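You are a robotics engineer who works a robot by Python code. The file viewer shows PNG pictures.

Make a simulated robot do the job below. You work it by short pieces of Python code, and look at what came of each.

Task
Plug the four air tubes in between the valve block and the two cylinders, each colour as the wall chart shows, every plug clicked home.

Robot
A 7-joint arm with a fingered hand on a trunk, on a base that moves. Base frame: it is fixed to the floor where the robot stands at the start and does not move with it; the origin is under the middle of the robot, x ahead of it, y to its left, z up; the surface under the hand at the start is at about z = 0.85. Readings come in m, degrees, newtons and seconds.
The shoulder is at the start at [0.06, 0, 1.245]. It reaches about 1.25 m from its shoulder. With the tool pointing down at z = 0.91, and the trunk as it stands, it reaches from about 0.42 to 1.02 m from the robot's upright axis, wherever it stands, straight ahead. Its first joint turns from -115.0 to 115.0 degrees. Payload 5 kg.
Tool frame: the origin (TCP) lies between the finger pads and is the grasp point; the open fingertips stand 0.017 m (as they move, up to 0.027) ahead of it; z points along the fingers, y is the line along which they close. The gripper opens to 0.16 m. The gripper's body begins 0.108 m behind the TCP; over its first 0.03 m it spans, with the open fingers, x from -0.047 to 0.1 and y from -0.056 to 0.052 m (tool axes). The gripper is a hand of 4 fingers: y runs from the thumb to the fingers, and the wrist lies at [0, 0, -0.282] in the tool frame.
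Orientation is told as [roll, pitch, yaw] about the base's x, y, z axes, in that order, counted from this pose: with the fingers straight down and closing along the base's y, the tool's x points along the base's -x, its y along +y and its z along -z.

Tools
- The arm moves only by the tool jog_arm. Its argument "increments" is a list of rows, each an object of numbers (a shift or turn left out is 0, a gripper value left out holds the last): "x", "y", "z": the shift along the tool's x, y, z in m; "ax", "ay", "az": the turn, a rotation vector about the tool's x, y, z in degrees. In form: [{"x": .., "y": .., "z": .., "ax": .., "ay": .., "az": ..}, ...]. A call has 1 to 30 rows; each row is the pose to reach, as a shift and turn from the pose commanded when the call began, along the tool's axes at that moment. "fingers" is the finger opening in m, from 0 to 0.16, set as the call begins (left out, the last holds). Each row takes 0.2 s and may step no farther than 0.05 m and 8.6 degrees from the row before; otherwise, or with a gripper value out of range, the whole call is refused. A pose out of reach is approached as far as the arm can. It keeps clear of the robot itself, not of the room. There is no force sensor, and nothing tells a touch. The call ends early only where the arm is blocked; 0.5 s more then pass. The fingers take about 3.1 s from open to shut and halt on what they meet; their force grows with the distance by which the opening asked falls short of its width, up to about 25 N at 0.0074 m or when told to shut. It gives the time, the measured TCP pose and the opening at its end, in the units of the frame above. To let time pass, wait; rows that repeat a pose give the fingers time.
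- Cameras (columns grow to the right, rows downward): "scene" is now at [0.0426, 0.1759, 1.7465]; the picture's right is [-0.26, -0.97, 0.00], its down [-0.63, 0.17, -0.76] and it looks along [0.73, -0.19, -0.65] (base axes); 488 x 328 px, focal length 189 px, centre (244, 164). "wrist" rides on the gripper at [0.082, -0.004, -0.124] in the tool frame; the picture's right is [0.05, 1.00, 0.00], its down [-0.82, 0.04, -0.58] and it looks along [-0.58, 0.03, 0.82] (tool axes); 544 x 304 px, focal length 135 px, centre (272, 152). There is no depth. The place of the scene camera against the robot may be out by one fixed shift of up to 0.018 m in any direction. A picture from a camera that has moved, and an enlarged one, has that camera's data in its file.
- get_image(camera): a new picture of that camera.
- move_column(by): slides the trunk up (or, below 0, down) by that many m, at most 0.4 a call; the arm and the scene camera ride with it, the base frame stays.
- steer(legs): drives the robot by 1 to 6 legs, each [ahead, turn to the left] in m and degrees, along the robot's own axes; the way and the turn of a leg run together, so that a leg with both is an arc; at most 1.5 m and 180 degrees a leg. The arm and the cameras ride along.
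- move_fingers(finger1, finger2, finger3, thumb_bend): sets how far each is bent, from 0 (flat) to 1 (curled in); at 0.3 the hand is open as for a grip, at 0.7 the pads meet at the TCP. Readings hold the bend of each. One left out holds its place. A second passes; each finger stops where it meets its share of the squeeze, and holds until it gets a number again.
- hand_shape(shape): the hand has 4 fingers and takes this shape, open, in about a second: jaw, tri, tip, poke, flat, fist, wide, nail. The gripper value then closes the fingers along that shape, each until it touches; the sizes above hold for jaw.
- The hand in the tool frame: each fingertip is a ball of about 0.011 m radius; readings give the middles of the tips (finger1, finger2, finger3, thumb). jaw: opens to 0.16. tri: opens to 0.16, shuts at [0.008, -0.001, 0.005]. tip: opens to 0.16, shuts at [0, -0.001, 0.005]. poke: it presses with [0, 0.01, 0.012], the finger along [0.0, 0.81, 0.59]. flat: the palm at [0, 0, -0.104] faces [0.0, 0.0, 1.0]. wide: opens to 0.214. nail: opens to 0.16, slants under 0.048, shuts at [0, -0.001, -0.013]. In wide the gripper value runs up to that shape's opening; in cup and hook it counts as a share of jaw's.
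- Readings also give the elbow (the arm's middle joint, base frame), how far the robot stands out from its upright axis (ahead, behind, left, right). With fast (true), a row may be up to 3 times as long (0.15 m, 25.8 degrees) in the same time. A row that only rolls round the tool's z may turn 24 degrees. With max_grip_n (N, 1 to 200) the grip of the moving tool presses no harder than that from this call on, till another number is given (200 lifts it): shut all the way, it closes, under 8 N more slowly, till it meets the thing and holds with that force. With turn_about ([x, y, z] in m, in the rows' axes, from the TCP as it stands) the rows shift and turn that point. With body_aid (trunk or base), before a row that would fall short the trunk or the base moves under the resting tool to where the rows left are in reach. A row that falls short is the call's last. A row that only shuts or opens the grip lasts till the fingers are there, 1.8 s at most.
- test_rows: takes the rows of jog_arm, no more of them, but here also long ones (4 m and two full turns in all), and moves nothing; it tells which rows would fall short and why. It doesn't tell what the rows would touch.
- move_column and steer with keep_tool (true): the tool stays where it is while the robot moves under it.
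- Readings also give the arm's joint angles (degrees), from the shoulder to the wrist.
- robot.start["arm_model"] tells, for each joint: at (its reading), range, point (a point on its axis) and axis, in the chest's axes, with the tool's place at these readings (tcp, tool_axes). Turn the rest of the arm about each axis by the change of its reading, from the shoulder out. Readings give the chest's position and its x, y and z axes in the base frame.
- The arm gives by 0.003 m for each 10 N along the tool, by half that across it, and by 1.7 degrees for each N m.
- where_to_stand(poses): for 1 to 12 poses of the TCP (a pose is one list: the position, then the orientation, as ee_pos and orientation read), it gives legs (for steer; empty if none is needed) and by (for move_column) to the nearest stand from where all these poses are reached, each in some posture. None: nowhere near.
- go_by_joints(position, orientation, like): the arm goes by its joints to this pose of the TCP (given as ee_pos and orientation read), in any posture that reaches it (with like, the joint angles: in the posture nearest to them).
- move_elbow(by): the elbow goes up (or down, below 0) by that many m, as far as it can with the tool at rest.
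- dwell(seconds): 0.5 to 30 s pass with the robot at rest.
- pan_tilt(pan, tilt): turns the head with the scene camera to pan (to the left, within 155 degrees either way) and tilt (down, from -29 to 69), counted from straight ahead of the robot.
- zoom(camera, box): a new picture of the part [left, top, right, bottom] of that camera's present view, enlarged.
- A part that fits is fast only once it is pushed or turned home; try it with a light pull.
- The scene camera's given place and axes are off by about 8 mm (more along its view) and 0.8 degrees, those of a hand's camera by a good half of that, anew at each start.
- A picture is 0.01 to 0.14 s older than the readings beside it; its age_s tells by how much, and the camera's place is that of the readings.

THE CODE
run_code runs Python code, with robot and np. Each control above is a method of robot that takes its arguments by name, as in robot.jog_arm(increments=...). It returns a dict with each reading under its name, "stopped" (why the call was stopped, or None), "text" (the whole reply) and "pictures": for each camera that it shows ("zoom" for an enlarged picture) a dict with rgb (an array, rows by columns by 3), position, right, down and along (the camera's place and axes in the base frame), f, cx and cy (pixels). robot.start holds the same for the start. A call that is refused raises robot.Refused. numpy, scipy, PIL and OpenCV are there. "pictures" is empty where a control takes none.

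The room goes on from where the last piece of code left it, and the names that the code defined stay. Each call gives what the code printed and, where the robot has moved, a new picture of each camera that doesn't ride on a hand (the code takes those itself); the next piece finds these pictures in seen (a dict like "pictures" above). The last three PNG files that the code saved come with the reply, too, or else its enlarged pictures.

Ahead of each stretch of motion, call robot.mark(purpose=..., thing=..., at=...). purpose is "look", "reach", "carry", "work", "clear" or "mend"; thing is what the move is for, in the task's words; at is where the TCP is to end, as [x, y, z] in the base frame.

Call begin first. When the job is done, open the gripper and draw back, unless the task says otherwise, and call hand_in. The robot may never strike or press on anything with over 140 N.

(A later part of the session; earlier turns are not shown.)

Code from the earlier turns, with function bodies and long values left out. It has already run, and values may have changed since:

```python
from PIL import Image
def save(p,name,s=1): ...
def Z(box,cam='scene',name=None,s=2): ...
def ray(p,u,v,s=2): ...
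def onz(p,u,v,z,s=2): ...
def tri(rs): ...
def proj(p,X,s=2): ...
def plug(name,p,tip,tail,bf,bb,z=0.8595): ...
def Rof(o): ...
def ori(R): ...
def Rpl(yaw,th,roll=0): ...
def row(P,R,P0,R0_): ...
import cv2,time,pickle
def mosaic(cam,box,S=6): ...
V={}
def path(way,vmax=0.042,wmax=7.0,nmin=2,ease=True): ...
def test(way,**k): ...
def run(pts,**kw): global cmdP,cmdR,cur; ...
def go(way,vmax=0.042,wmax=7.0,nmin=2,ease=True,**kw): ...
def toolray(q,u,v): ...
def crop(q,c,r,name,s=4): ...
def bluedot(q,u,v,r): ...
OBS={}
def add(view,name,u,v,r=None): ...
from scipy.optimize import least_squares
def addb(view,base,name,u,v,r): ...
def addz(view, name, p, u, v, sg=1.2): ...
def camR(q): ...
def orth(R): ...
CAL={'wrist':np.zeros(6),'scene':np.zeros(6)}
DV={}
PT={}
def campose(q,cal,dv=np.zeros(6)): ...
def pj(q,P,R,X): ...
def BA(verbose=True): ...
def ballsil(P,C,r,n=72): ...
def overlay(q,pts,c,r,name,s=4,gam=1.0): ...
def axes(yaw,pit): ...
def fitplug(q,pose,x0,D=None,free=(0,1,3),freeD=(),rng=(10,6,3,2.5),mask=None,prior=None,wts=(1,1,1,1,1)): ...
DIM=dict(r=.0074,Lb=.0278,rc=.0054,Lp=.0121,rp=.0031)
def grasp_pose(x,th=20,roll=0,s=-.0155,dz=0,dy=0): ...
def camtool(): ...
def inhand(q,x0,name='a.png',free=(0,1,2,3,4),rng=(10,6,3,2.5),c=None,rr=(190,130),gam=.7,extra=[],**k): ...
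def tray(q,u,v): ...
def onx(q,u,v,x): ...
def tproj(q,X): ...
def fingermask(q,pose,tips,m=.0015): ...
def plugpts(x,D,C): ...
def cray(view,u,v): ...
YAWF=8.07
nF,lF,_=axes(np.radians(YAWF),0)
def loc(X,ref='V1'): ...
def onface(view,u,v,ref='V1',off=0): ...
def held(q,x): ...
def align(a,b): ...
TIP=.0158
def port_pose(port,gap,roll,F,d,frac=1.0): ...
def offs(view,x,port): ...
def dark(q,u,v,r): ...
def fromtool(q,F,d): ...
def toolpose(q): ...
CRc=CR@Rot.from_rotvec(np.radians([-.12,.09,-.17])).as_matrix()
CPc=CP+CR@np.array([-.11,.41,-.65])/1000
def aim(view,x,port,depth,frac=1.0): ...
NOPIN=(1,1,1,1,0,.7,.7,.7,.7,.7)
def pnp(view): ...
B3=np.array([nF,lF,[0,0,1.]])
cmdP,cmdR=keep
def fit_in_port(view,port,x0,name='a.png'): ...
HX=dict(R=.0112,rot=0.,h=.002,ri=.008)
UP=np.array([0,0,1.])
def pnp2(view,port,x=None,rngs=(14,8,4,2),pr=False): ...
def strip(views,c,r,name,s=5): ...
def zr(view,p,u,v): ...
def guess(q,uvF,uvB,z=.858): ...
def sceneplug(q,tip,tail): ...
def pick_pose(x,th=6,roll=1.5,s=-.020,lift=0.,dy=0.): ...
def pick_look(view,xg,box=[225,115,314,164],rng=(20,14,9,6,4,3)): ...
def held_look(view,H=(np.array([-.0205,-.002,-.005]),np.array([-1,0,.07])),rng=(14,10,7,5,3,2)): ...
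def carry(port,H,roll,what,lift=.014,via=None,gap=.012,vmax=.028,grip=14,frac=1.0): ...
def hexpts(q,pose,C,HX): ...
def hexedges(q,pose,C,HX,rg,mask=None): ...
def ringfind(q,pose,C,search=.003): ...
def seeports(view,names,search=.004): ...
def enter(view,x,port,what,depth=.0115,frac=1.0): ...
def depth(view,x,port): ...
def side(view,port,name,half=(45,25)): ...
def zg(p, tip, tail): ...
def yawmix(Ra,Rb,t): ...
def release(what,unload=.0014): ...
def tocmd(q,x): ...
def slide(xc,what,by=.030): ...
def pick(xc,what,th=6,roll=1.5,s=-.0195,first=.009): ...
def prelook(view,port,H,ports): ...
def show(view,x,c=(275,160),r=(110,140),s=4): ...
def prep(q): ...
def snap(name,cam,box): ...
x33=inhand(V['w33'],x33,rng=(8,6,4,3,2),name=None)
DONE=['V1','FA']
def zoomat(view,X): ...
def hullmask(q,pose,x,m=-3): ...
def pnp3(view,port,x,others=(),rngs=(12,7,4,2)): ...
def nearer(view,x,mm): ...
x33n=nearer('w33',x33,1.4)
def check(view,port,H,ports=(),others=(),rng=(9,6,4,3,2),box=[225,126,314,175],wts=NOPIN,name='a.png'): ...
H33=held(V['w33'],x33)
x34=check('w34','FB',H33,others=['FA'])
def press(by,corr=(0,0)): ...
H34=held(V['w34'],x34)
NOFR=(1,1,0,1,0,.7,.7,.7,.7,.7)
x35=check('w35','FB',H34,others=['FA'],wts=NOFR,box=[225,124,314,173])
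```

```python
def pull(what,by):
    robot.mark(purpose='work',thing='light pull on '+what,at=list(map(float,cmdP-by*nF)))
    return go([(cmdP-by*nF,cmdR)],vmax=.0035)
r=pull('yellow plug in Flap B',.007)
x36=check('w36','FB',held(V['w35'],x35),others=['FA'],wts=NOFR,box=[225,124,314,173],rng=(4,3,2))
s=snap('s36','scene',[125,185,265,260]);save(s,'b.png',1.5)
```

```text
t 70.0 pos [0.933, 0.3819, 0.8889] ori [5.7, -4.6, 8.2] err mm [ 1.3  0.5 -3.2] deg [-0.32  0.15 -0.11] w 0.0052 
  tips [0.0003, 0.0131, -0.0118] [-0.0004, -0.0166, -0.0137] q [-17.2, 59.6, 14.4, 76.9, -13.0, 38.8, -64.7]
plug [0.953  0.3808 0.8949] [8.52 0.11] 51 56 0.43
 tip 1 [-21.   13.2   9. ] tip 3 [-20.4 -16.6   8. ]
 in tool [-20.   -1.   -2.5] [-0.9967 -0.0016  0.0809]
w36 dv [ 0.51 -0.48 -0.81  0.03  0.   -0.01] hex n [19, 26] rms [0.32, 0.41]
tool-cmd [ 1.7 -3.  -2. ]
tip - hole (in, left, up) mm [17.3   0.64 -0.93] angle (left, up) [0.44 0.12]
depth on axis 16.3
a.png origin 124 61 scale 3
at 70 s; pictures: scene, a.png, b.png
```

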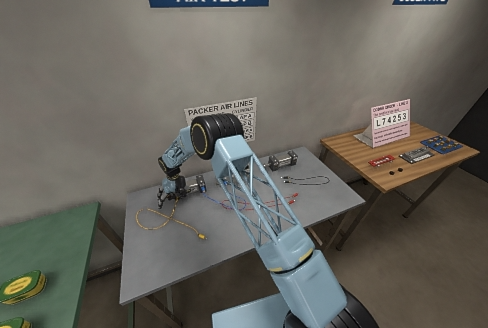

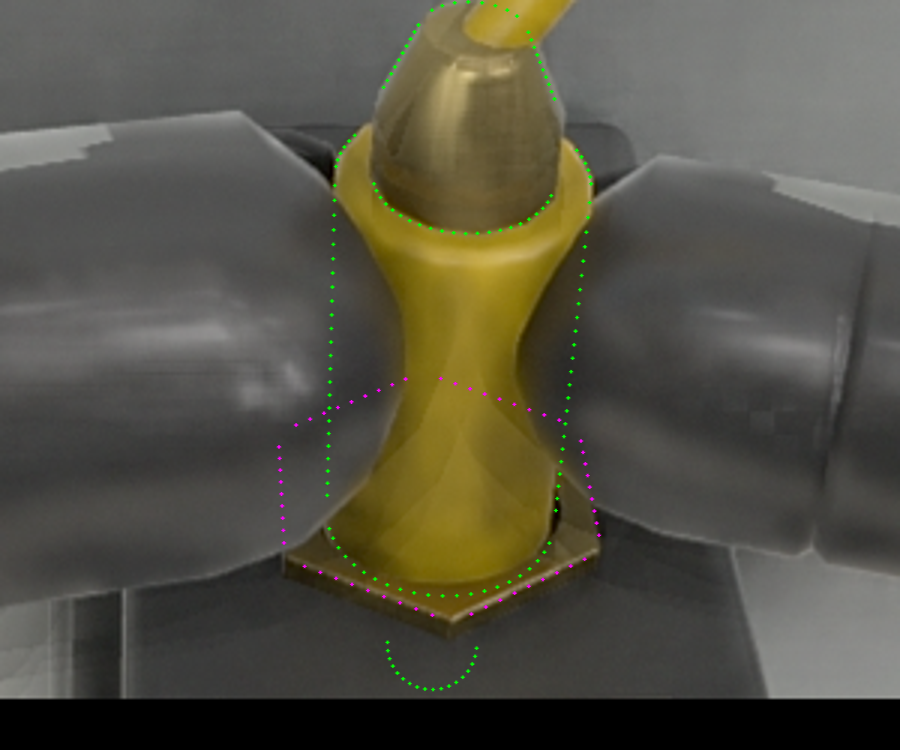

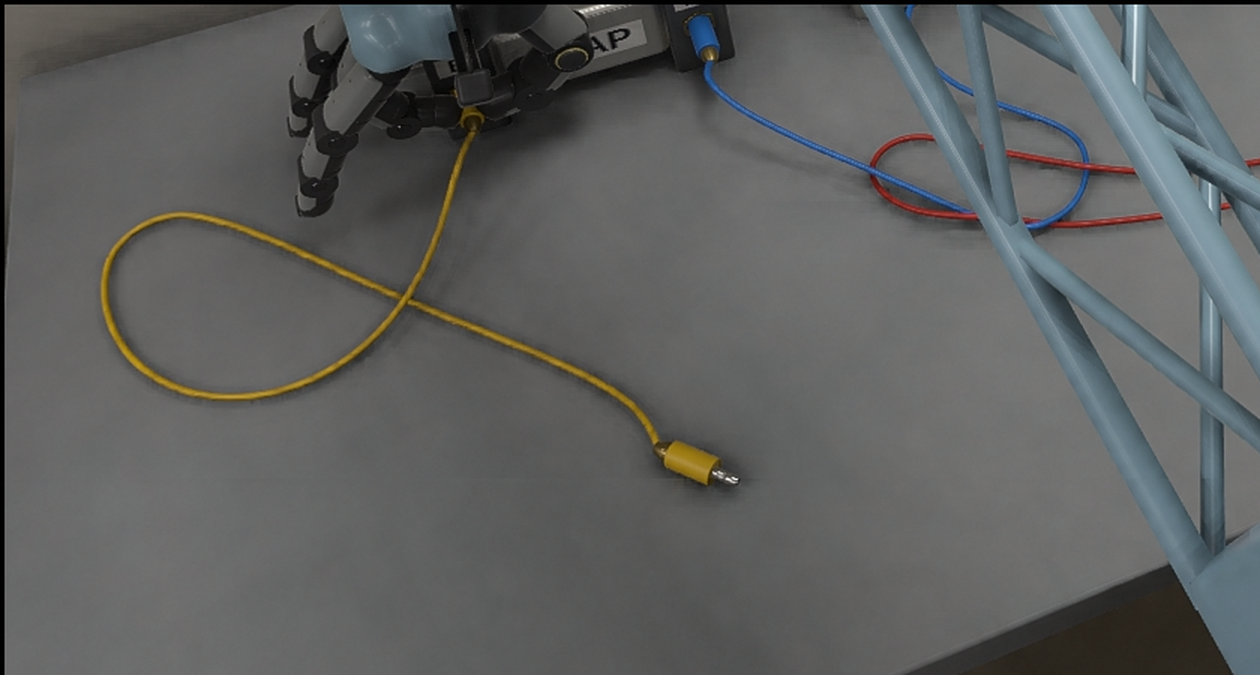

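```python
DONE.append('FB')
def release(what,unload=.0012):
    robot.mark(purpose='clear',thing=what,at=list(map(float,cmdP-.01*nF-.018*cmdR[:,2])))
    p=cmdP+unload*nF
    return run([(p,cmdR)]*4,fingers=0.0225)
xg=sceneplug(V['s36'],(739/1.5,481/1.5),(655/1.5,448/1.5))
Ph,Rh=pick_pose(xg,lift=.022)
p1=cmdP-.010*nF-.018*cmdR[:,2];p2=cmdP-.05*nF+[0,0,.05]
way=[(p1,cmdR),(p2,yawmix(cmdR,Rh,.10)),((p2+Ph)/2+[0,0,.03],yawmix(cmdR,Rh,.55)),(Ph+[.005,0,.025],yawmix(cmdR,Rh,.95)),(Ph,Rh)]
t=test(way,vmax=.03,wmax=8)
if t['every row is in reach'] is not None:
    release('yellow tube plug in Flap B')
    robot.mark(purpose='reach',thing='second yellow tube plug',at=list(map(float,Ph)))
    r=go(way,vmax=.03,wmax=8,max_grip_n=4)
    xc=pick_look('w37',xg)
```

```text
scene plug [0.6766 0.2539 0.858 ] -125.54050661058648
19 rows every row is in reach
fingertips at the last pose, as now bent (base frame): [[0.783, 0.237, 0.867], [0.7, 0.261, 0.884], [0.748, 0.188, 0.873], [0.676, 0.279, 0.886]]
t 71.3 pos [0.9337, 0.3825, 0.8898] ori [5.7, -4.6, 8.2] err mm [ 0.8  0.9 -2.3] deg [-0.32  0.15 -0.11] w 0.0221 
  tips [-0.0001, 0.0222, -0.0115] [-0.0004, -0.0249, -0.0144] q [-17.2, 59.7, 14.5, 76.6, -12.9, 39.0, -64.8]
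t 75.6 pos [0.689, 0.2668, 0.8713] ori [1.7, -6.1, -125.9] err mm [-0.1 -1.  -1.6] deg [-0.19 -0.09 -0.18] w 0.0236 
  tips [-0.0001, 0.0222, -0.0115] [-0.0004, -0.0249, -0.0144] q [-48.5, 47.7, -22.5, 114.1, 27.5, 28.4, 42.8]
plug [0.6737 0.2573 0.858 ] [-127.25    0.  ] 142 150 0.45
 tip 1 [-19.2  26.2  27.2] tip 3 [-18.  -21.   28.7]
 in tool [-15.7  -5.2  16.7] [-0.9942 -0.0247  0.1042]
plug [0.6735 0.257  0.8575] [-127.23    0.  ] 145 150 0.38
 tip 1 [-19.5  26.2  27.6] tip 3 [-18.4 -21.   29.2]
 in tool [-16.1  -5.2  17.2] [-0.9942 -0.0245  0.1043]
a.png origin 66 29 scale 3
in cmd frame [0.6749 0.2562 0.8574] -126.94574009742868
at 76 s; pictures: scene, a.png
```

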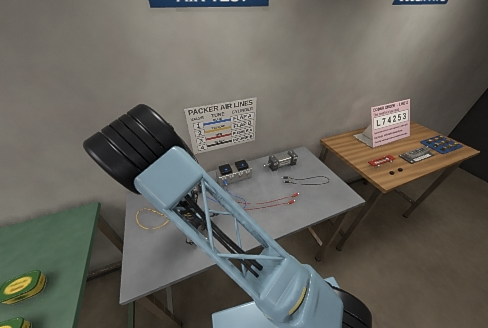

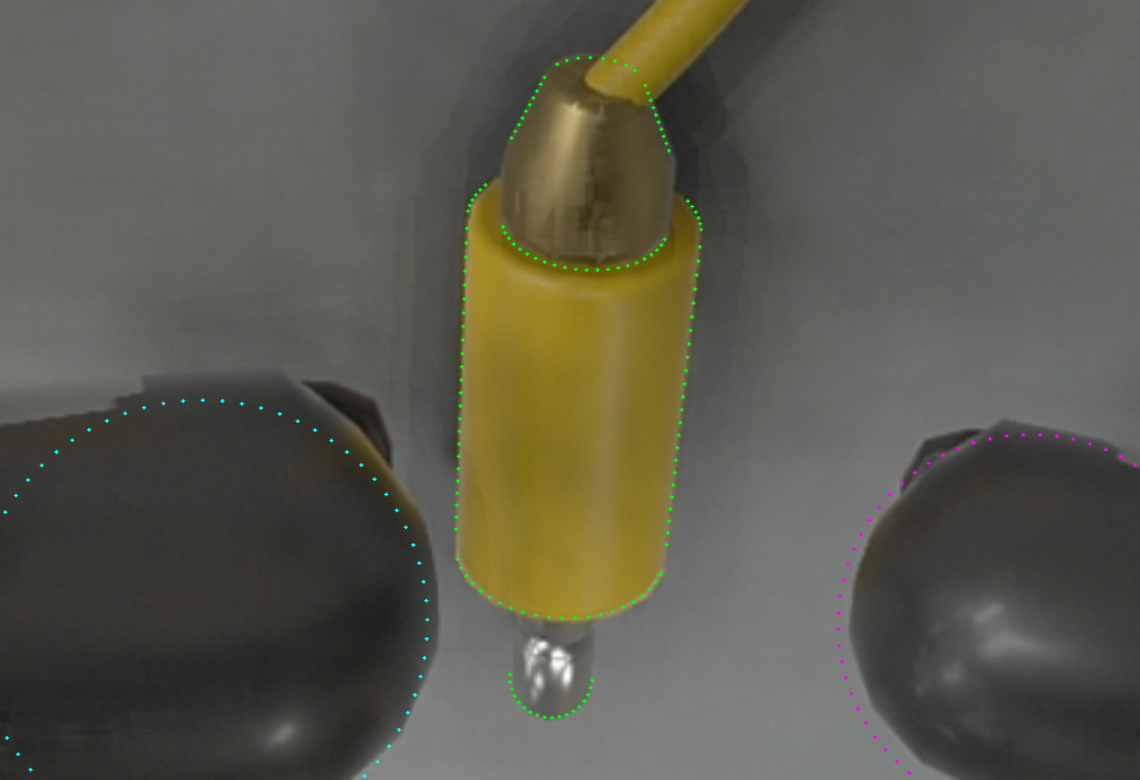

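```python
def pick2(xc,what,th=7,roll=1.5,s=-.020,first=.009):
    Pg,Rg=pick_pose(xc,th,roll,s)
    robot.mark(purpose='reach',thing=what,at=list(map(float,Pg)))
    go([(Pg+[0,0,first],Rg),(Pg,Rg)],vmax=.008)
    run([(cmdP,cmdR)],fingers=0.0,max_grip_n=4)
    robot.mark(purpose='carry',thing=what,at=list(map(float,Pg+[0,0,.022])))
    run([(Pg+[0,0,.004],Rg),(Pg+[0,0,.010],Rg)])
    return run([(Pg+[0,0,z],Rg) for z in(.015,.019,.022)],fingers=0.0,max_grip_n=25)
r=pick2(xc,'second yellow tube plug');print(r['bend'],r['fingertips'])
cur=robot.move_fingers(finger1=0.0,finger3=0.0);print(cur['text'])
H=held_look('w38',(np.array([-.021,-.001,-.002]),np.array([-1,-.01,.1])))
```

```text
t 76.6 pos [0.6872, 0.2698, 0.8493] ori [1.6, -6.9, -127.1] err mm [-0.5  0.2 -1.6] deg [ 0.02 -0.13  0.04] w 0.0237 
  tips [-0.0001, 0.0222, -0.0115] [-0.0004, -0.0249, -0.0144] q [-48.4, 50.3, -22.1, 112.8, 28.3, 28.2, 44.1]
t 77.9 pos [0.6874, 0.2688, 0.8492] ori [1.7, -6.9, -127.2] err mm [-0.3 -0.8 -1.7] deg [-0.04 -0.21 -0.05] w 0.0101 
  tips [-0.0001, 0.0141, -0.012] [0.0002, -0.0191, -0.0132] q [-48.4, 50.2, -22.1, 112.8, 28.3, 28.1, 44.1]
t 78.6 pos [0.6878, 0.2696, 0.8591] ori [1.8, -6.8, -127.2] err mm [ 0.1 -0.  -1.8] deg [-0.02 -0.35 -0.04] w 0.0087 
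  tips [-0.0001, 0.0141, -0.012] [0.0002, -0.0191, -0.0132] q [-48.9, 49.3, -22.6, 113.0, 27.9, 28.8, 44.4]
t 79.6 pos [0.6879, 0.2701, 0.8719] ori [1.7, -6.9, -127.3] err mm [ 0.2  0.5 -1. ] deg [-0.04 -0.21 -0.15] w 0.0067 
  tips [-0.0002, 0.0136, -0.0113] [-0.0002, -0.0162, -0.014] q [-49.3, 48.2, -23.2, 113.3, 27.3, 29.8, 44.7]
[0.25, 0.74, 0.26, 0.59] [[0.0298, 0.0969, 0.0029], [-0.0002, 0.0136, -0.0113], [-0.0297, 0.0966, 0.0043], [-0.0002, -0.0162, -0.014]]
time_s: 80.6
ee_pos: [0.688, 0.27, 0.8717]
orientation: [1.7, -6.9, -127.3]
width: 0.1269
shape: fingers
bend: [0.03, 0.74, 0.04, 0.59]
fingertips: [[0.0305, 0.1222, -0.0124], [-0.0002, 0.0136, -0.0113], [-0.0303, 0.1217, -0.0127], [-0.0002, -0.0162, -0.014]]
joint angles: [-49.3, 48.2, -23.3, 113.3, 27.3, 29.8, 44.7]
elbow: [0.4632, 0.2925, 1.5485]
trunk travel left (down, up): [-0.6, 0.39]
robot x, y, heading: [0.1303, 0.0006, -0.2]
stands out: [0.692, 0.31, 0.385, 0.35]
chest position: [0.1315, 0.0003, 1.2452]
chest axes: [[1.0, 0.0, -0.0001], [0.0, 1.0, -0.0003], [0.0001, 0.0003, 1.0]]
head pan, tilt: [-14.9, 40.7]
plug [0.6732 0.2532 0.8773] [-127.5     1.25] 60 80 0.45
 tip 1 [-22.3  14.7   7.6] tip 3 [-22.3 -15.2   9.4]
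 in tool [-21.5  -1.4  -1.9] [-0.995  -0.0071  0.0996]
plug [0.6733 0.2533 0.8775] [-127.5     1.42] 75 80 0.4
 tip 1 [-22.1  14.7   7.5] tip 3 [-22.2 -15.2   9.3]
 in tool [-21.4  -1.4  -2.1] [-0.9953 -0.007   0.0967]
a.png origin 82 41 scale 3
at 81 s; pictures: scene, a.png
```

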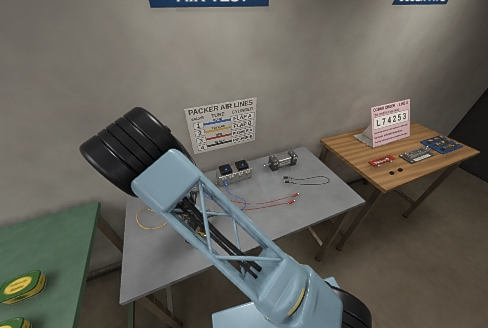

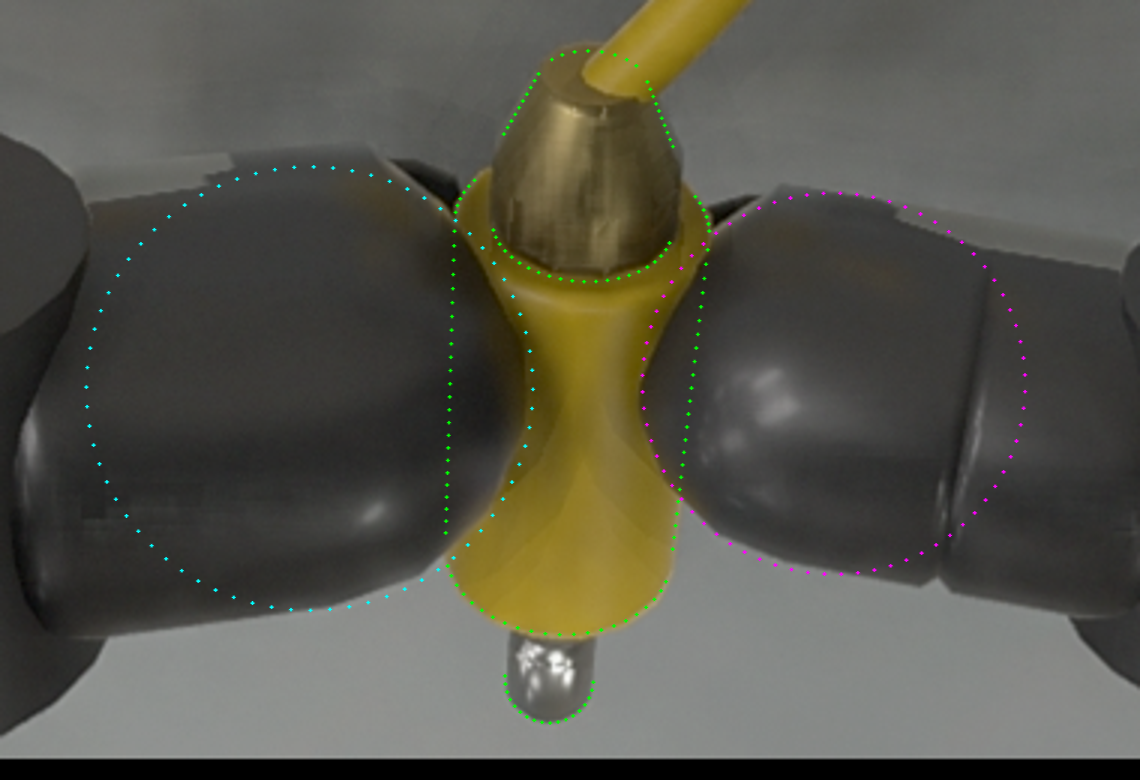

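```python
def carry(port,H,roll,what,via,gap=.012,vmax=.03,wmax=7.5,**kw):
    P1,R1=port_pose(port,gap,roll,*H);P1=P1-np.array([0,-.0023,-.001])@B3
    way=via(P1,R1)+[(P1,R1)]
    r=robot.test_rows(increments=[row(P,R,cmdP,cmdR) for P,R in path(way,vmax=vmax,wmax=wmax)[:30]])
    print(r['text'].split('\n')[0])
    if not r['text'].startswith('every row'): return None
    robot.mark(purpose='carry',thing=what,at=list(map(float,P1)))
    r=go(way,vmax=vmax,wmax=wmax,**kw);print(r['shape'],r['bend']);return r
def prelook(view,port,H,ports=(),others=()):
    q=snap(view,'wrist',[225,128,314,194])
    x=inhand(q,fromtool(q,*H),rng=(8,5,3,2.5,2),name=None);DV[view]=np.zeros(6)
    seeports(view,[port]+list(ports));DV[view]=pnp(view);pnp3(view,port,x,others,rngs=(5,3,2));offs(view,x,port)
    ps=campose(q,CAL['wrist'],DV[view]);p0=campose(q,CAL['wrist'])
    overlay(q,[np.vstack([pj(q,*p0,c) for c in plugpts(x,DIM,p0[0])]),np.vstack(hexpts(q,ps,PT[port],HX)+[pj(q,*ps,PT[port])])],(267,198),(200,198),'a.png',3,.7)
    Image.fromarray(q['full']).resize((1088,608),Image.LANCZOS).save('c.png')
    return x
via=lambda P1,R1:[(cmdP+[.03,-.03,.04],yawmix(cmdR,R1,.17)),((cmdP+P1)/2+[-.015,-.005,.06],yawmix(cmdR,R1,.6)),(P1-.025*nF+[0,0,.022],yawmix(cmdR,R1,.95))]
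r=carry('V2',H,28,'yellow tube plug to valve port 2',via)
x39=prelook('w39','V2',H,ports=['V4'])
```

```text
every row is in reach
t 84.9 pos [0.9485, 0.0458, 0.8931] ori [28.3, -4.9, 5.9] err mm [-1.1 -1.3 -0. ] deg [0.18 0.21 0.1 ] w 0.1272 
  tips [-0.0001, 0.0131, -0.0122] [-0.0002, -0.0162, -0.014] q [32.4, 65.7, 40.9, 85.7, -12.5, 40.5, -98.5]
fingers [0.02, 0.74, 0.02, 0.87]
plug [0.9713 0.0456 0.8956] [7.63 0.81] 77 80 0.38
 tip 1 [-22.3   8.5  14.2] tip 3 [-22.1 -18.1   1.9]
 in tool [-21.5  -1.3  -2. ] [-0.9968 -0.0076  0.0801]
V2 [260.8 300. ] score 32.1 pred diff [ 3.  -0.3]
V4 [-312.1  502.1] score 0.3 pred diff [  3.1 -17.9]
dv [ 0.07 -0.59 -0.18  0.    0.01 -0.01]
w39 dv [-0.65 -0.97  0.2   0.    0.   -0.  ] hex n [50] rms [0.42]
tool-cmd [-0.8 -2.4 -0.3]
tip - hole (in, left, up) mm [-12.68  -0.1    0.76] angle (left, up) [-0.45  0.81]
a.png origin 67 0 scale 3
at 85 s; pictures: scene, a.png, c.png
```

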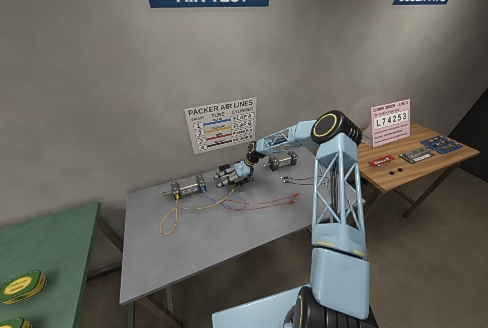

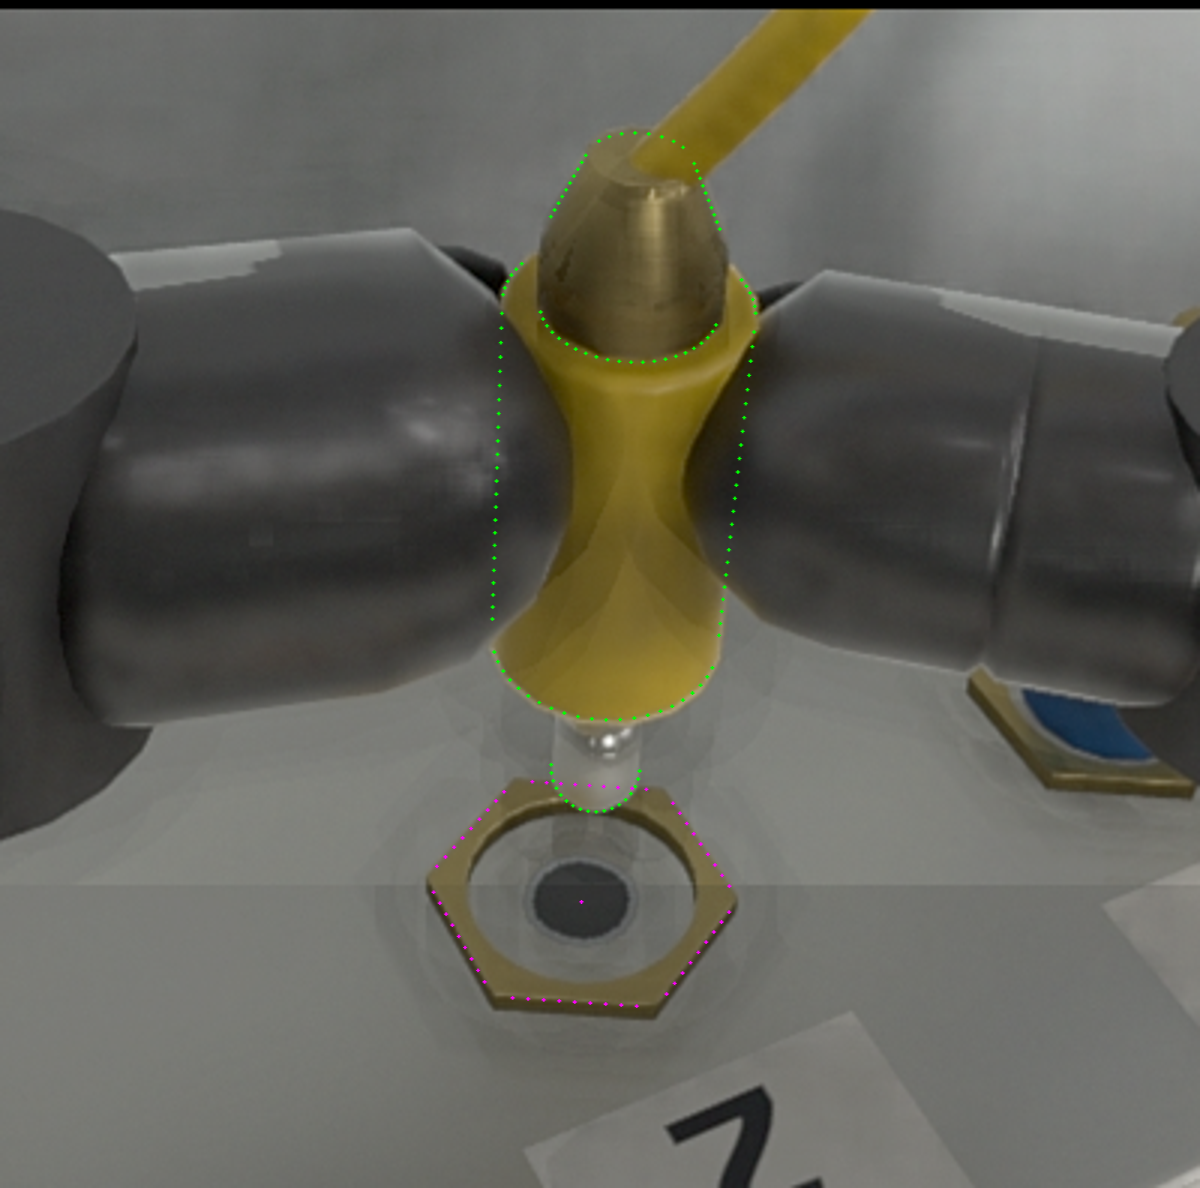

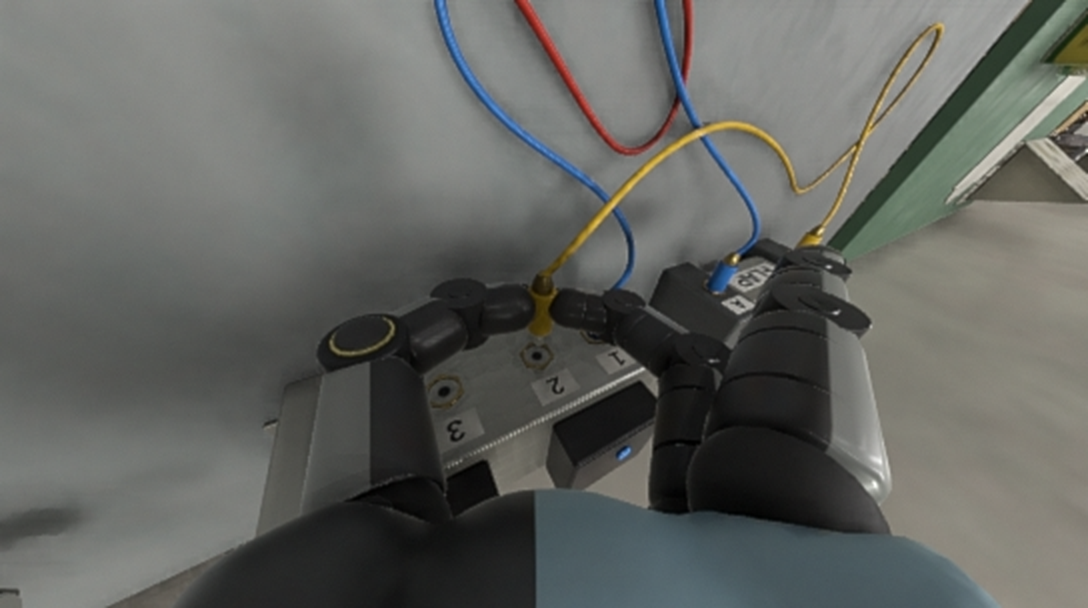

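```python
seeports('w39',['V3']);pnp3('w39','V2',x39,['V3','FA'],rngs=(4,3,2))
x39n=nearer('w39',x39,0.6);H39=held(V['w39'],x39)
r=enter('w39',x39n,'V2','yellow tube plug into valve port 2')
x40=check('w40','V2',H39,others=['FA'])
```

```text
V3 [-17.4 406.6] score 34.1 pred diff [-0.7 -0.5]
w39 dv [-0.33 -0.79 -0.02 -0.06  0.   -0.01] hex n [50, 43, 21] rms [0.45, 0.15, 0.24]
tool-cmd [-0.5 -2.3 -0.6]
tip - hole (in, left, up) mm [-12.76  -0.18   0.9 ] angle (left, up) [-0.45  0.8 ]
t 86.6 pos [0.9725, 0.0508, 0.8923] ori [28.1, -4.2, 6.4] err mm [-1.1  0.4 -0.4] deg [0.02 0.09 0.13] w 0.1272 
  tips [-0.0001, 0.0131, -0.0122] [-0.0001, -0.0173, -0.0139] q [30.2, 67.4, 40.4, 80.5, -12.6, 44.0, -98.3]
plug [0.9944 0.0494 0.894 ] [ 8.01 -0.48] 66 69 0.39
 tip 1 [-22.6   8.4  14.6] tip 3 [-22.4 -19.2   1.7]
 in tool [-21.7  -1.4  -1.4] [-0.9962 -0.0127  0.0867]
w40 dv [-0.43 -0.54 -0.37 -0.07 -0.    0.02] hex n [31, 21] rms [0.65, 0.24]
tool-cmd [-1.5 -1.8 -1.3]
tip - hole (in, left, up) mm [11.05  0.92 -1.76] angle (left, up) [-0.04 -0.48]
depth on axis 9.2
a.png origin 121 52 scale 3
at 87 s; pictures: scene, a.png
```

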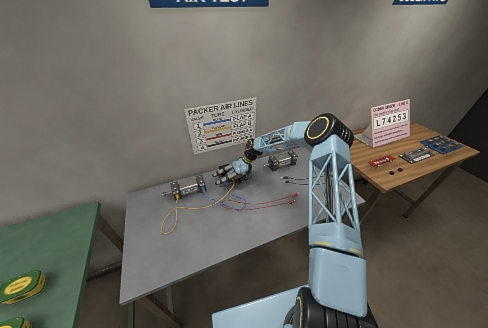

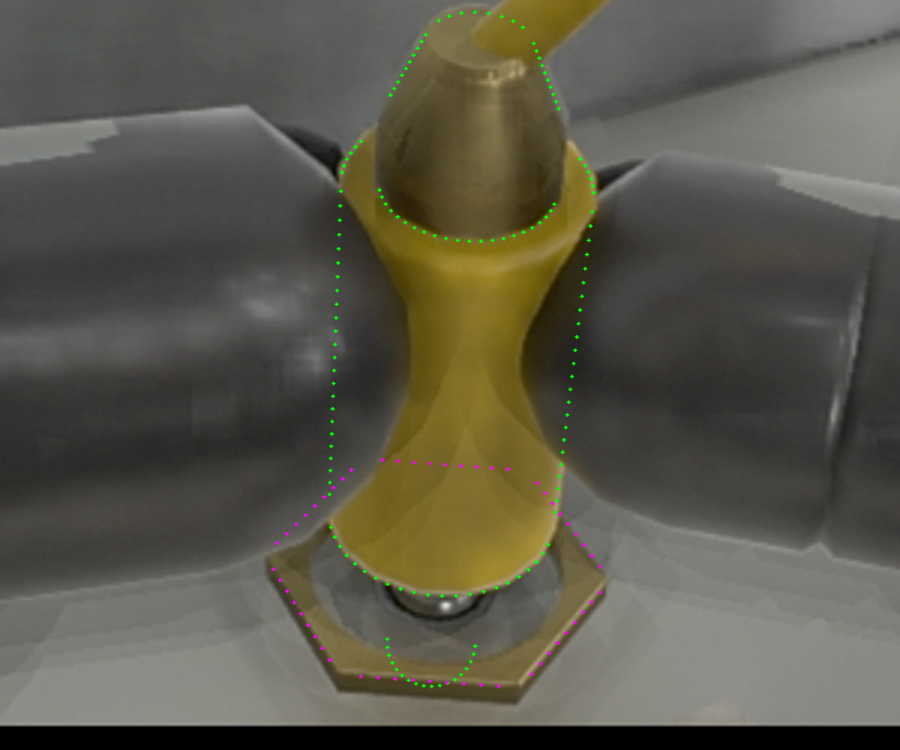

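```python
def press(by,corr=(0,0),**kw):
    c=corr[0]*lF+corr[1]*UP
    return run([(cmdP+c*min(1,3*t)+by*nF*t,cmdR) for t in(.2,.42,.62,.8,.93,1,1)],**kw)
H40=held(V['w40'],x40)
r=press(.0128,(-.0003,.0003));print(r['bend'])
x41=check('w41','V2',H40,others=['FA'],wts=NOFR,box=[225,124,314,173])
```

```text
t 88.0 pos [0.9805, 0.0527, 0.8919] ori [28.1, -4.2, 6.4] err mm [-5.8  0.8 -1.1] deg [0.02 0.09 0.13] w 0.1273 
  tips [0.0002, 0.0126, -0.0127] [-0.0001, -0.0173, -0.0139] q [29.4, 68.1, 40.4, 78.5, -12.6, 45.0, -98.2]
[0.02, 0.74, 0.02, 0.59]
plug [1.0015 0.0508 0.8917] [ 6.95 -0.22] 55 58 0.42
 tip 1 [-21.6   7.7  15.2] tip 3 [-20.5 -19.2   2.2]
 in tool [-20.2  -2.   -1.4] [-0.9969 -0.0281  0.0739]
w41 dv [ 0.1  -1.15  1.19  0.05  0.01 -0.  ] hex n [15, 21] rms [0.31, 0.23]
tool-cmd [-5.2 -1.4 -1.9]
tip - hole (in, left, up) mm [18.69  0.27 -2.42] angle (left, up) [-1.13 -0.22]
depth on axis 16.4
a.png origin 118 58 scale 3
at 88 s; pictures: scene, a.png
```

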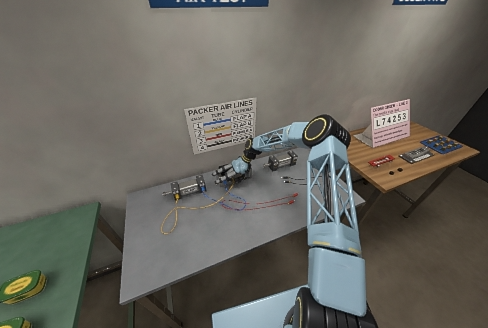

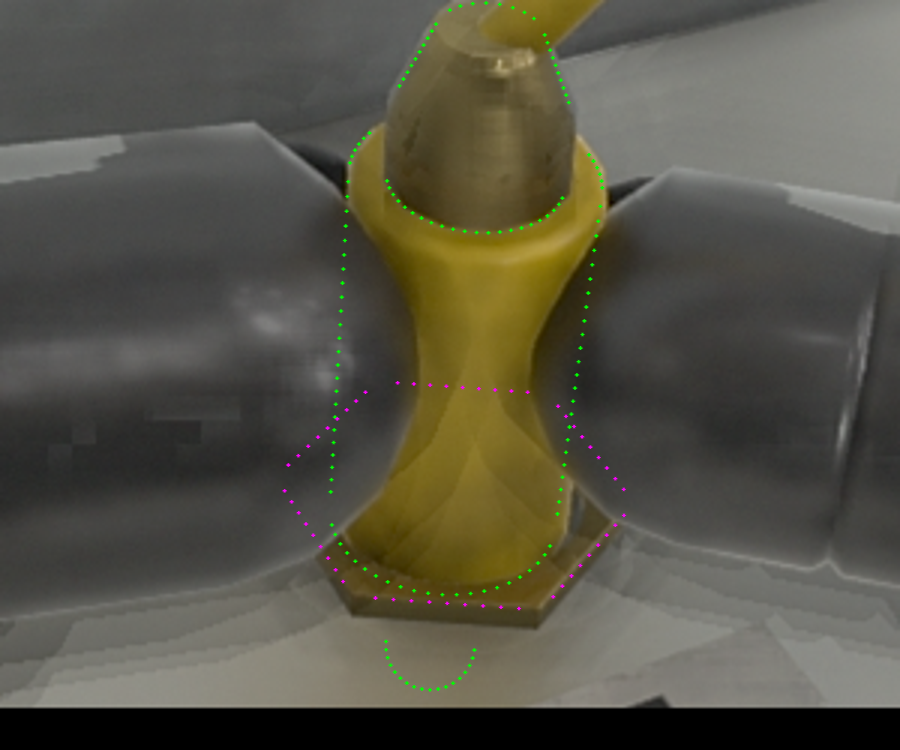

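```python
r=pull('yellow plug in valve port 2',.0064)
x42=check('w42','V2',held(V['w41'],x41),others=['FA'],wts=NOFR,box=[225,124,314,173],rng=(4,3,2))
```

```text
t 88.8 pos [0.9802, 0.0525, 0.8921] ori [28.1, -4.4, 6.3] err mm [ 0.2  1.5 -0.9] deg [ 0.04 -0.11  0.03] w 0.1273 
  tips [0.0002, 0.0126, -0.0127] [-0.0001, -0.0173, -0.0139] q [29.7, 67.9, 40.4, 79.0, -12.6, 44.6, -98.3]
plug [1.001  0.0499 0.893 ] [7.   0.65] 54 58 0.38
 tip 1 [-21.8   7.7  15.3] tip 3 [-20.9 -19.2   2.3]
 in tool [-20.6  -1.8  -1.5] [-0.9978 -0.0205  0.0638]
w42 dv [ 0.44 -0.43  0.52  0.03  0.   -0.01] hex n [13, 21] rms [0.29, 0.23]
tool-cmd [ 0.6 -1.6 -1.5]
tip - hole (in, left, up) mm [18.47  0.17 -1.5 ] angle (left, up) [-1.08  0.65]
depth on axis 16.9
a.png origin 119 60 scale 3
at 89 s; pictures: scene, a.png
```

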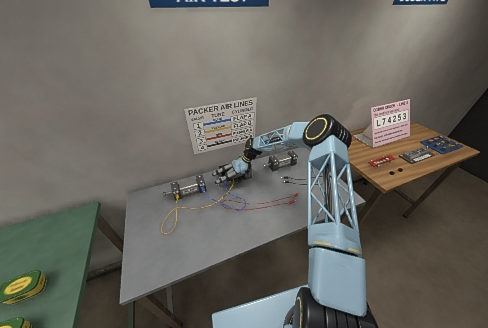

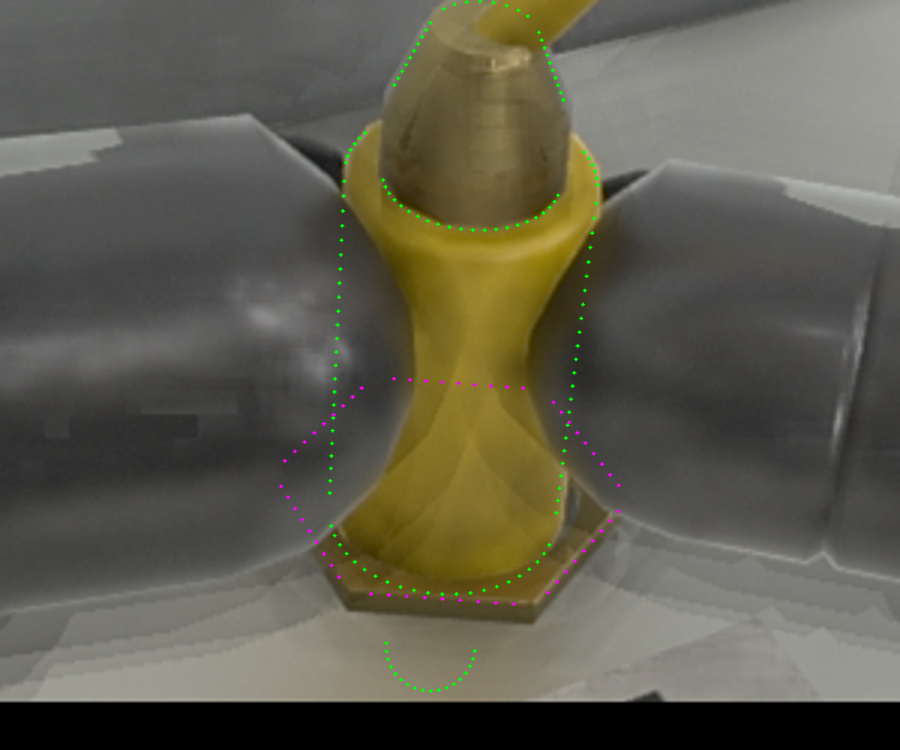

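```python
DONE.append('V2')
robot.mark(purpose='clear',thing='yellow tube plug in valve port 2',at=list(map(float,cmdP-.01*nF-.018*cmdR[:,2])))
p=cmdP+.001*nF
r=run([(p,cmdR)],fingers=0.0225);print(r['shape'],r['bend'],r['fingertips'])
if r['shape']!='nail':
    cur=robot.move_fingers(finger1=0.0,finger3=0.0);print(cur['text'])
else:
    r=run([(p,cmdR)]*2)
    Rv=Rpl(YAWF,22,3);Pv=PT['V1']-.06*nF+[0,0,.068]
    way=[(cmdP-.010*nF-.02*cmdR[:,2],cmdR),(cmdP-.03*nF-.01*lF+[0,0,.05],yawmix(cmdR,Rv,.3)),(Pv,Rv)]
    r=go(way,vmax=.025,wmax=6)
    q=snap('w43','wrist',[200,85,330,175]);save(q,'b.png',2)
    Image.fromarray(q['full']).resize((1088,608),Image.LANCZOS).save('c.png')
```

```text
t 89.5 pos [0.9811, 0.0502, 0.8925] ori [28.1, -4.4, 6.3] err mm [ 0.1 -0.9 -0.5] deg [ 0.04 -0.11  0.03] w 0.0085 
  tips [-0.0004, 0.0144, -0.0111] [0.0004, -0.0183, -0.0146] q [29.6, 67.9, 40.5, 78.8, -12.6, 44.8, -98.3]
nail [0.03, 0.73, 0.01, 0.58] [[0.0302, 0.1218, -0.012], [-0.0004, 0.0144, -0.0111], [-0.0306, 0.125, -0.0148], [0.0004, -0.0183, -0.0146]]
t 90.4 pos [0.981, 0.0507, 0.892] ori [28.1, -4.4, 6.3] err mm [ 0.  -0.4 -1. ] deg [ 0.04 -0.11  0.03] w 0.0233 
  tips [-0.0002, 0.0222, -0.0115] [-0.0001, -0.0237, -0.0132] q [29.6, 67.9, 40.4, 78.7, -12.6, 44.8, -98.3]
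t 92.3 pos [0.9318, 0.0861, 0.963] ori [3.4, -22.0, 6.8] err mm [-0.9 -1.5 -0.2] deg [ 0.16 -0.01  0.  ] w 0.0232 
  tips [-0.0002, 0.0222, -0.0115] [-0.0001, -0.0237, -0.0132] q [7.1, 42.3, 15.9, 107.0, -30.3, 11.2, -66.1]
at 92 s; pictures: scene, b.png, c.png
```

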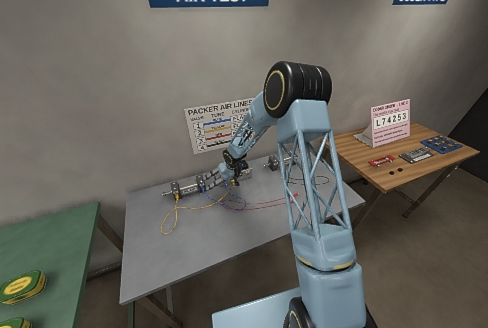

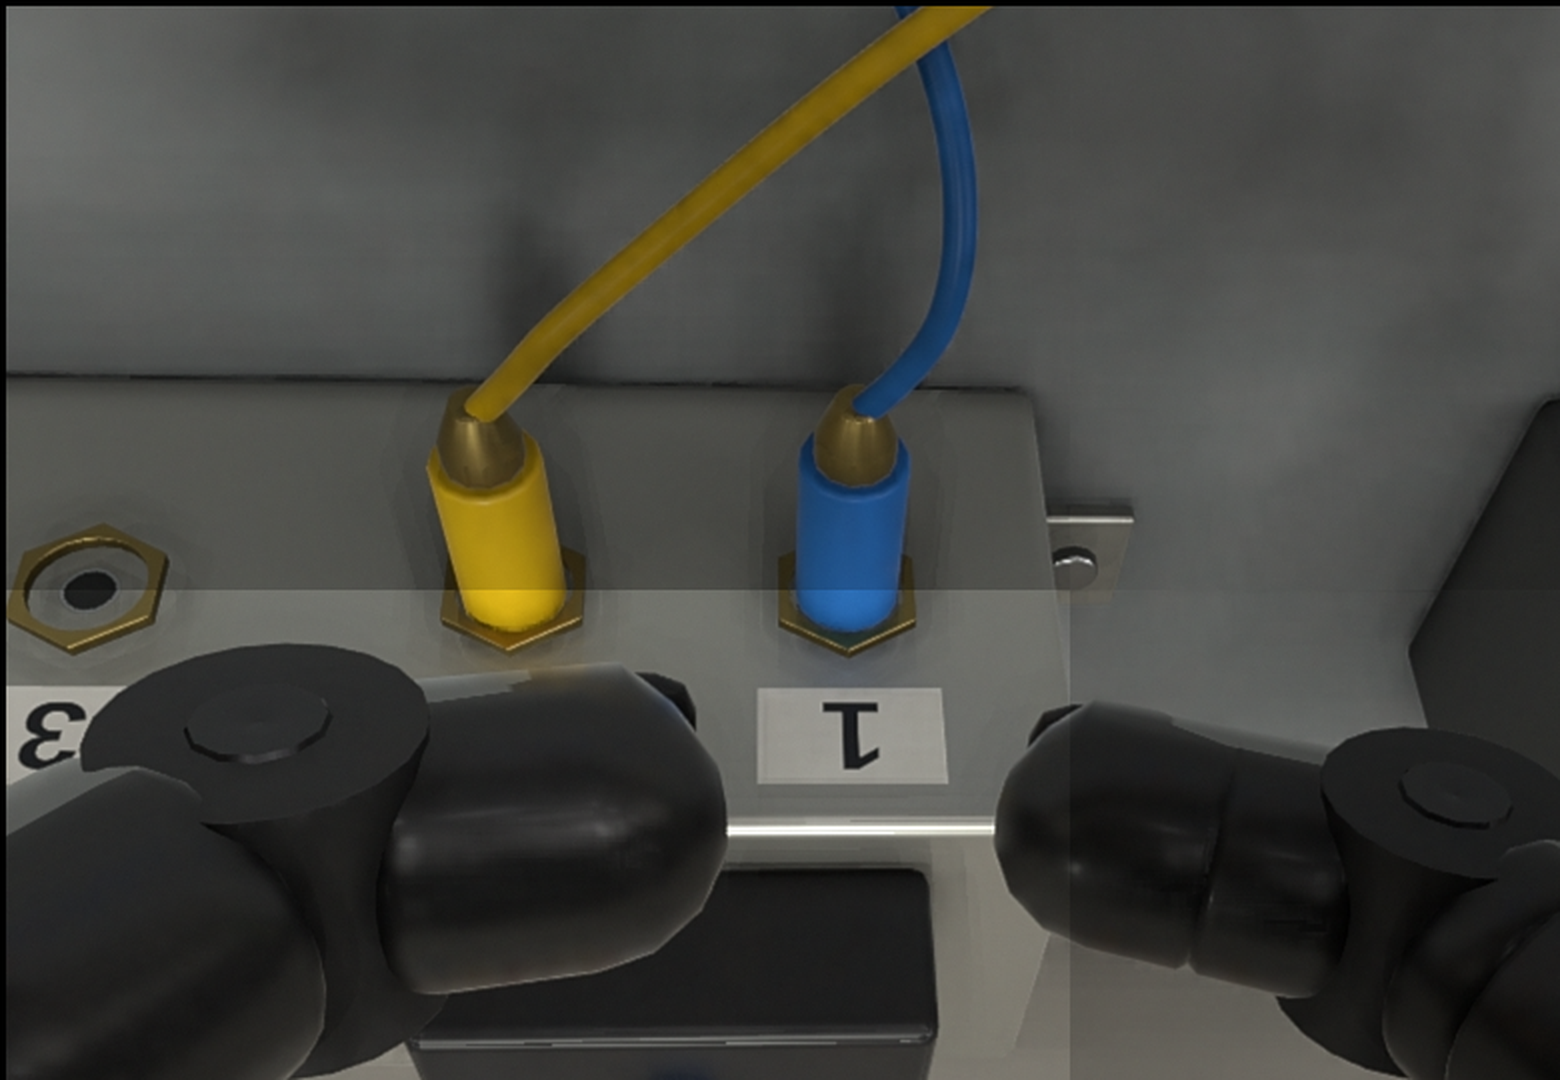

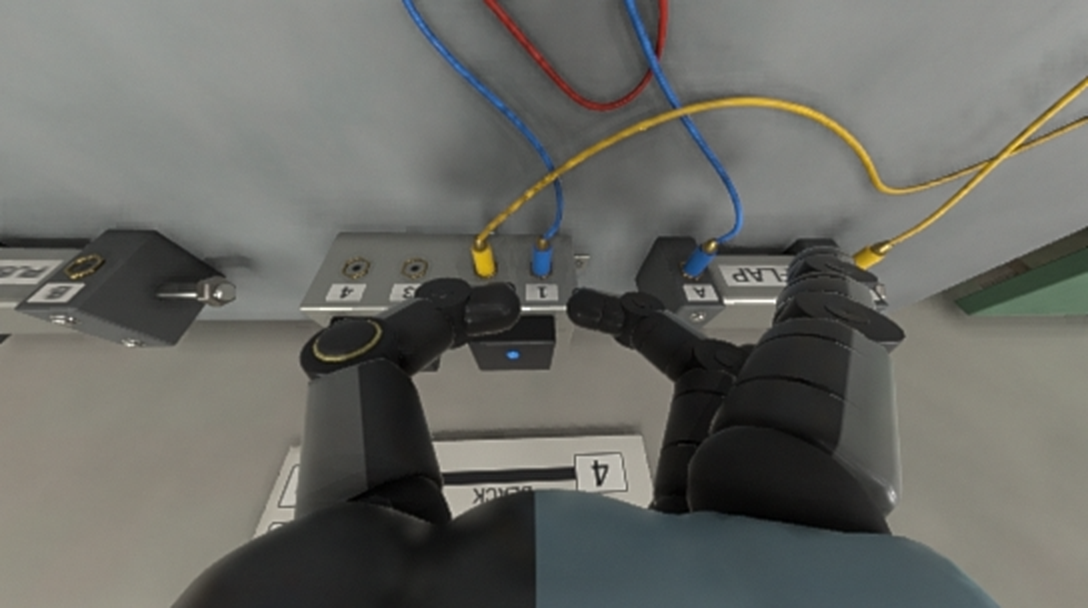

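```python
def seat(q,pose,port,tilt=True,show_=None):
    # local port centre from its hex ring, then plug constrained to the port's axis
    C=PT[port].copy();x0=np.r_[C,np.radians(YAWF),0]
    for rg in(8,5,3,2):
        E,N,W=hexedges(q,pose,C,HX,rg,hullmask(q,pose,np.r_[C,np.radians(YAWF),0],-3))
        s=least_squares(lambda z:((np.vstack(hexpts(q,pose,PT[port]+z[0]*lF+z[1]*UP,HX))-E)*N).sum(1)*W,[0,0],x_scale=.001,loss='soft_l1');C=PT[port]+s.x[0]*lF+s.x[1]*UP
    if 'lin' not in q: prep(q)
    def prior(x):
        d=axes(x[3],x[4])[0];e=x[:3]+d*((C+.006*nF-x[:3])@nF)/(d@nF)-C
        return np.r_[np.array([e@lF,e[2]])*2000,(np.array([x[3]-np.radians(YAWF),x[4]]))*57.3*(.15 if tilt else 2)]
    x,D,info=fitplug(q,pose,np.r_[C,np.radians(YAWF),0],free=(0,1,2,3,4),rng=(7,5,3,2),prior=prior,wts=(1,1,0,1,0,.7,.7,.4,.7,.7))
    d=axes(x[3],x[4])[0];tail=x[:3]-DIM['Lb']*d-C
    print(port,'hex shift',np.round(s.x*1e3,2),int(W.sum()),'depth %.2f'%(((x[:3]+TIP*d-C)@nF)*1e3),'tilt',np.round(np.degrees([x[3],x[4]])-[YAWF,0],2),'rear',np.round(B3@tail*1e3,2),info['n'],round(info['rms'],2))
    return [np.vstack(info['curves']),np.vstack(hexpts(q,pose,C,HX))]
q=V['w43'];DV['w43']=np.zeros(6);seeports('w43',['V3','V4','PB']);DV['w43']=pnp('w43');pose=campose(q,CAL['wrist'],DV['w43'])
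qq=zoomat('w43',(PT['V1']+PT['V2'])/2-.015*nF)
for tl in(True,False): cv=seat(qq,pose,'V1',tl)+seat(qq,pose,'V2',tl)
overlay(qq,cv,(272,152),(150,100),'a.png',5,.8)
q2=zoomat('w43',PT['FA']-.015*nF);cv=seat(q2,pose,'FA');overlay(q2,cv,(272,152),(130,100),'b.png',4,.8)
```

```text
V3 [ 44.9 295.4] score 37.7 pred diff [ 2.6 -0.3]
V4 [-130.3  294.4] score 38.7 pred diff [ 2.8 -0.5]
PB [-942.   289.6] score 27.4 pred diff [ 3.2 -0.5]
dv [ 0.02 -0.56  0.11 -0.01 -0.01  0.  ]
V1 hex shift [0.17 0.61] 37 depth 18.23 tilt [-0.37  5.8 ] rear [-24.65   0.25  -3.17] 99 0.27
V2 hex shift [0.17 0.27] 38 depth 18.40 tilt [1.84 3.5 ] rear [-24.59  -0.91  -1.78] 97 0.28
V1 hex shift [0.17 0.61] 37 depth 18.12 tilt [-0.32  5.56] rear [-24.78   0.23  -3.08] 99 0.27
V2 hex shift [0.17 0.27] 38 depth 18.10 tilt [1.64 2.83] rear [-24.93  -0.84  -1.5 ] 97 0.25
a.png origin 122 52 scale 5
FA hex shift [0.26 0.34] 34 depth 16.81 tilt [-2.18  1.41] rear [-26.25   0.87  -0.74] 102 0.32
b.png origin 142 52 scale 4
at 92 s; pictures: a.png, b.png
```

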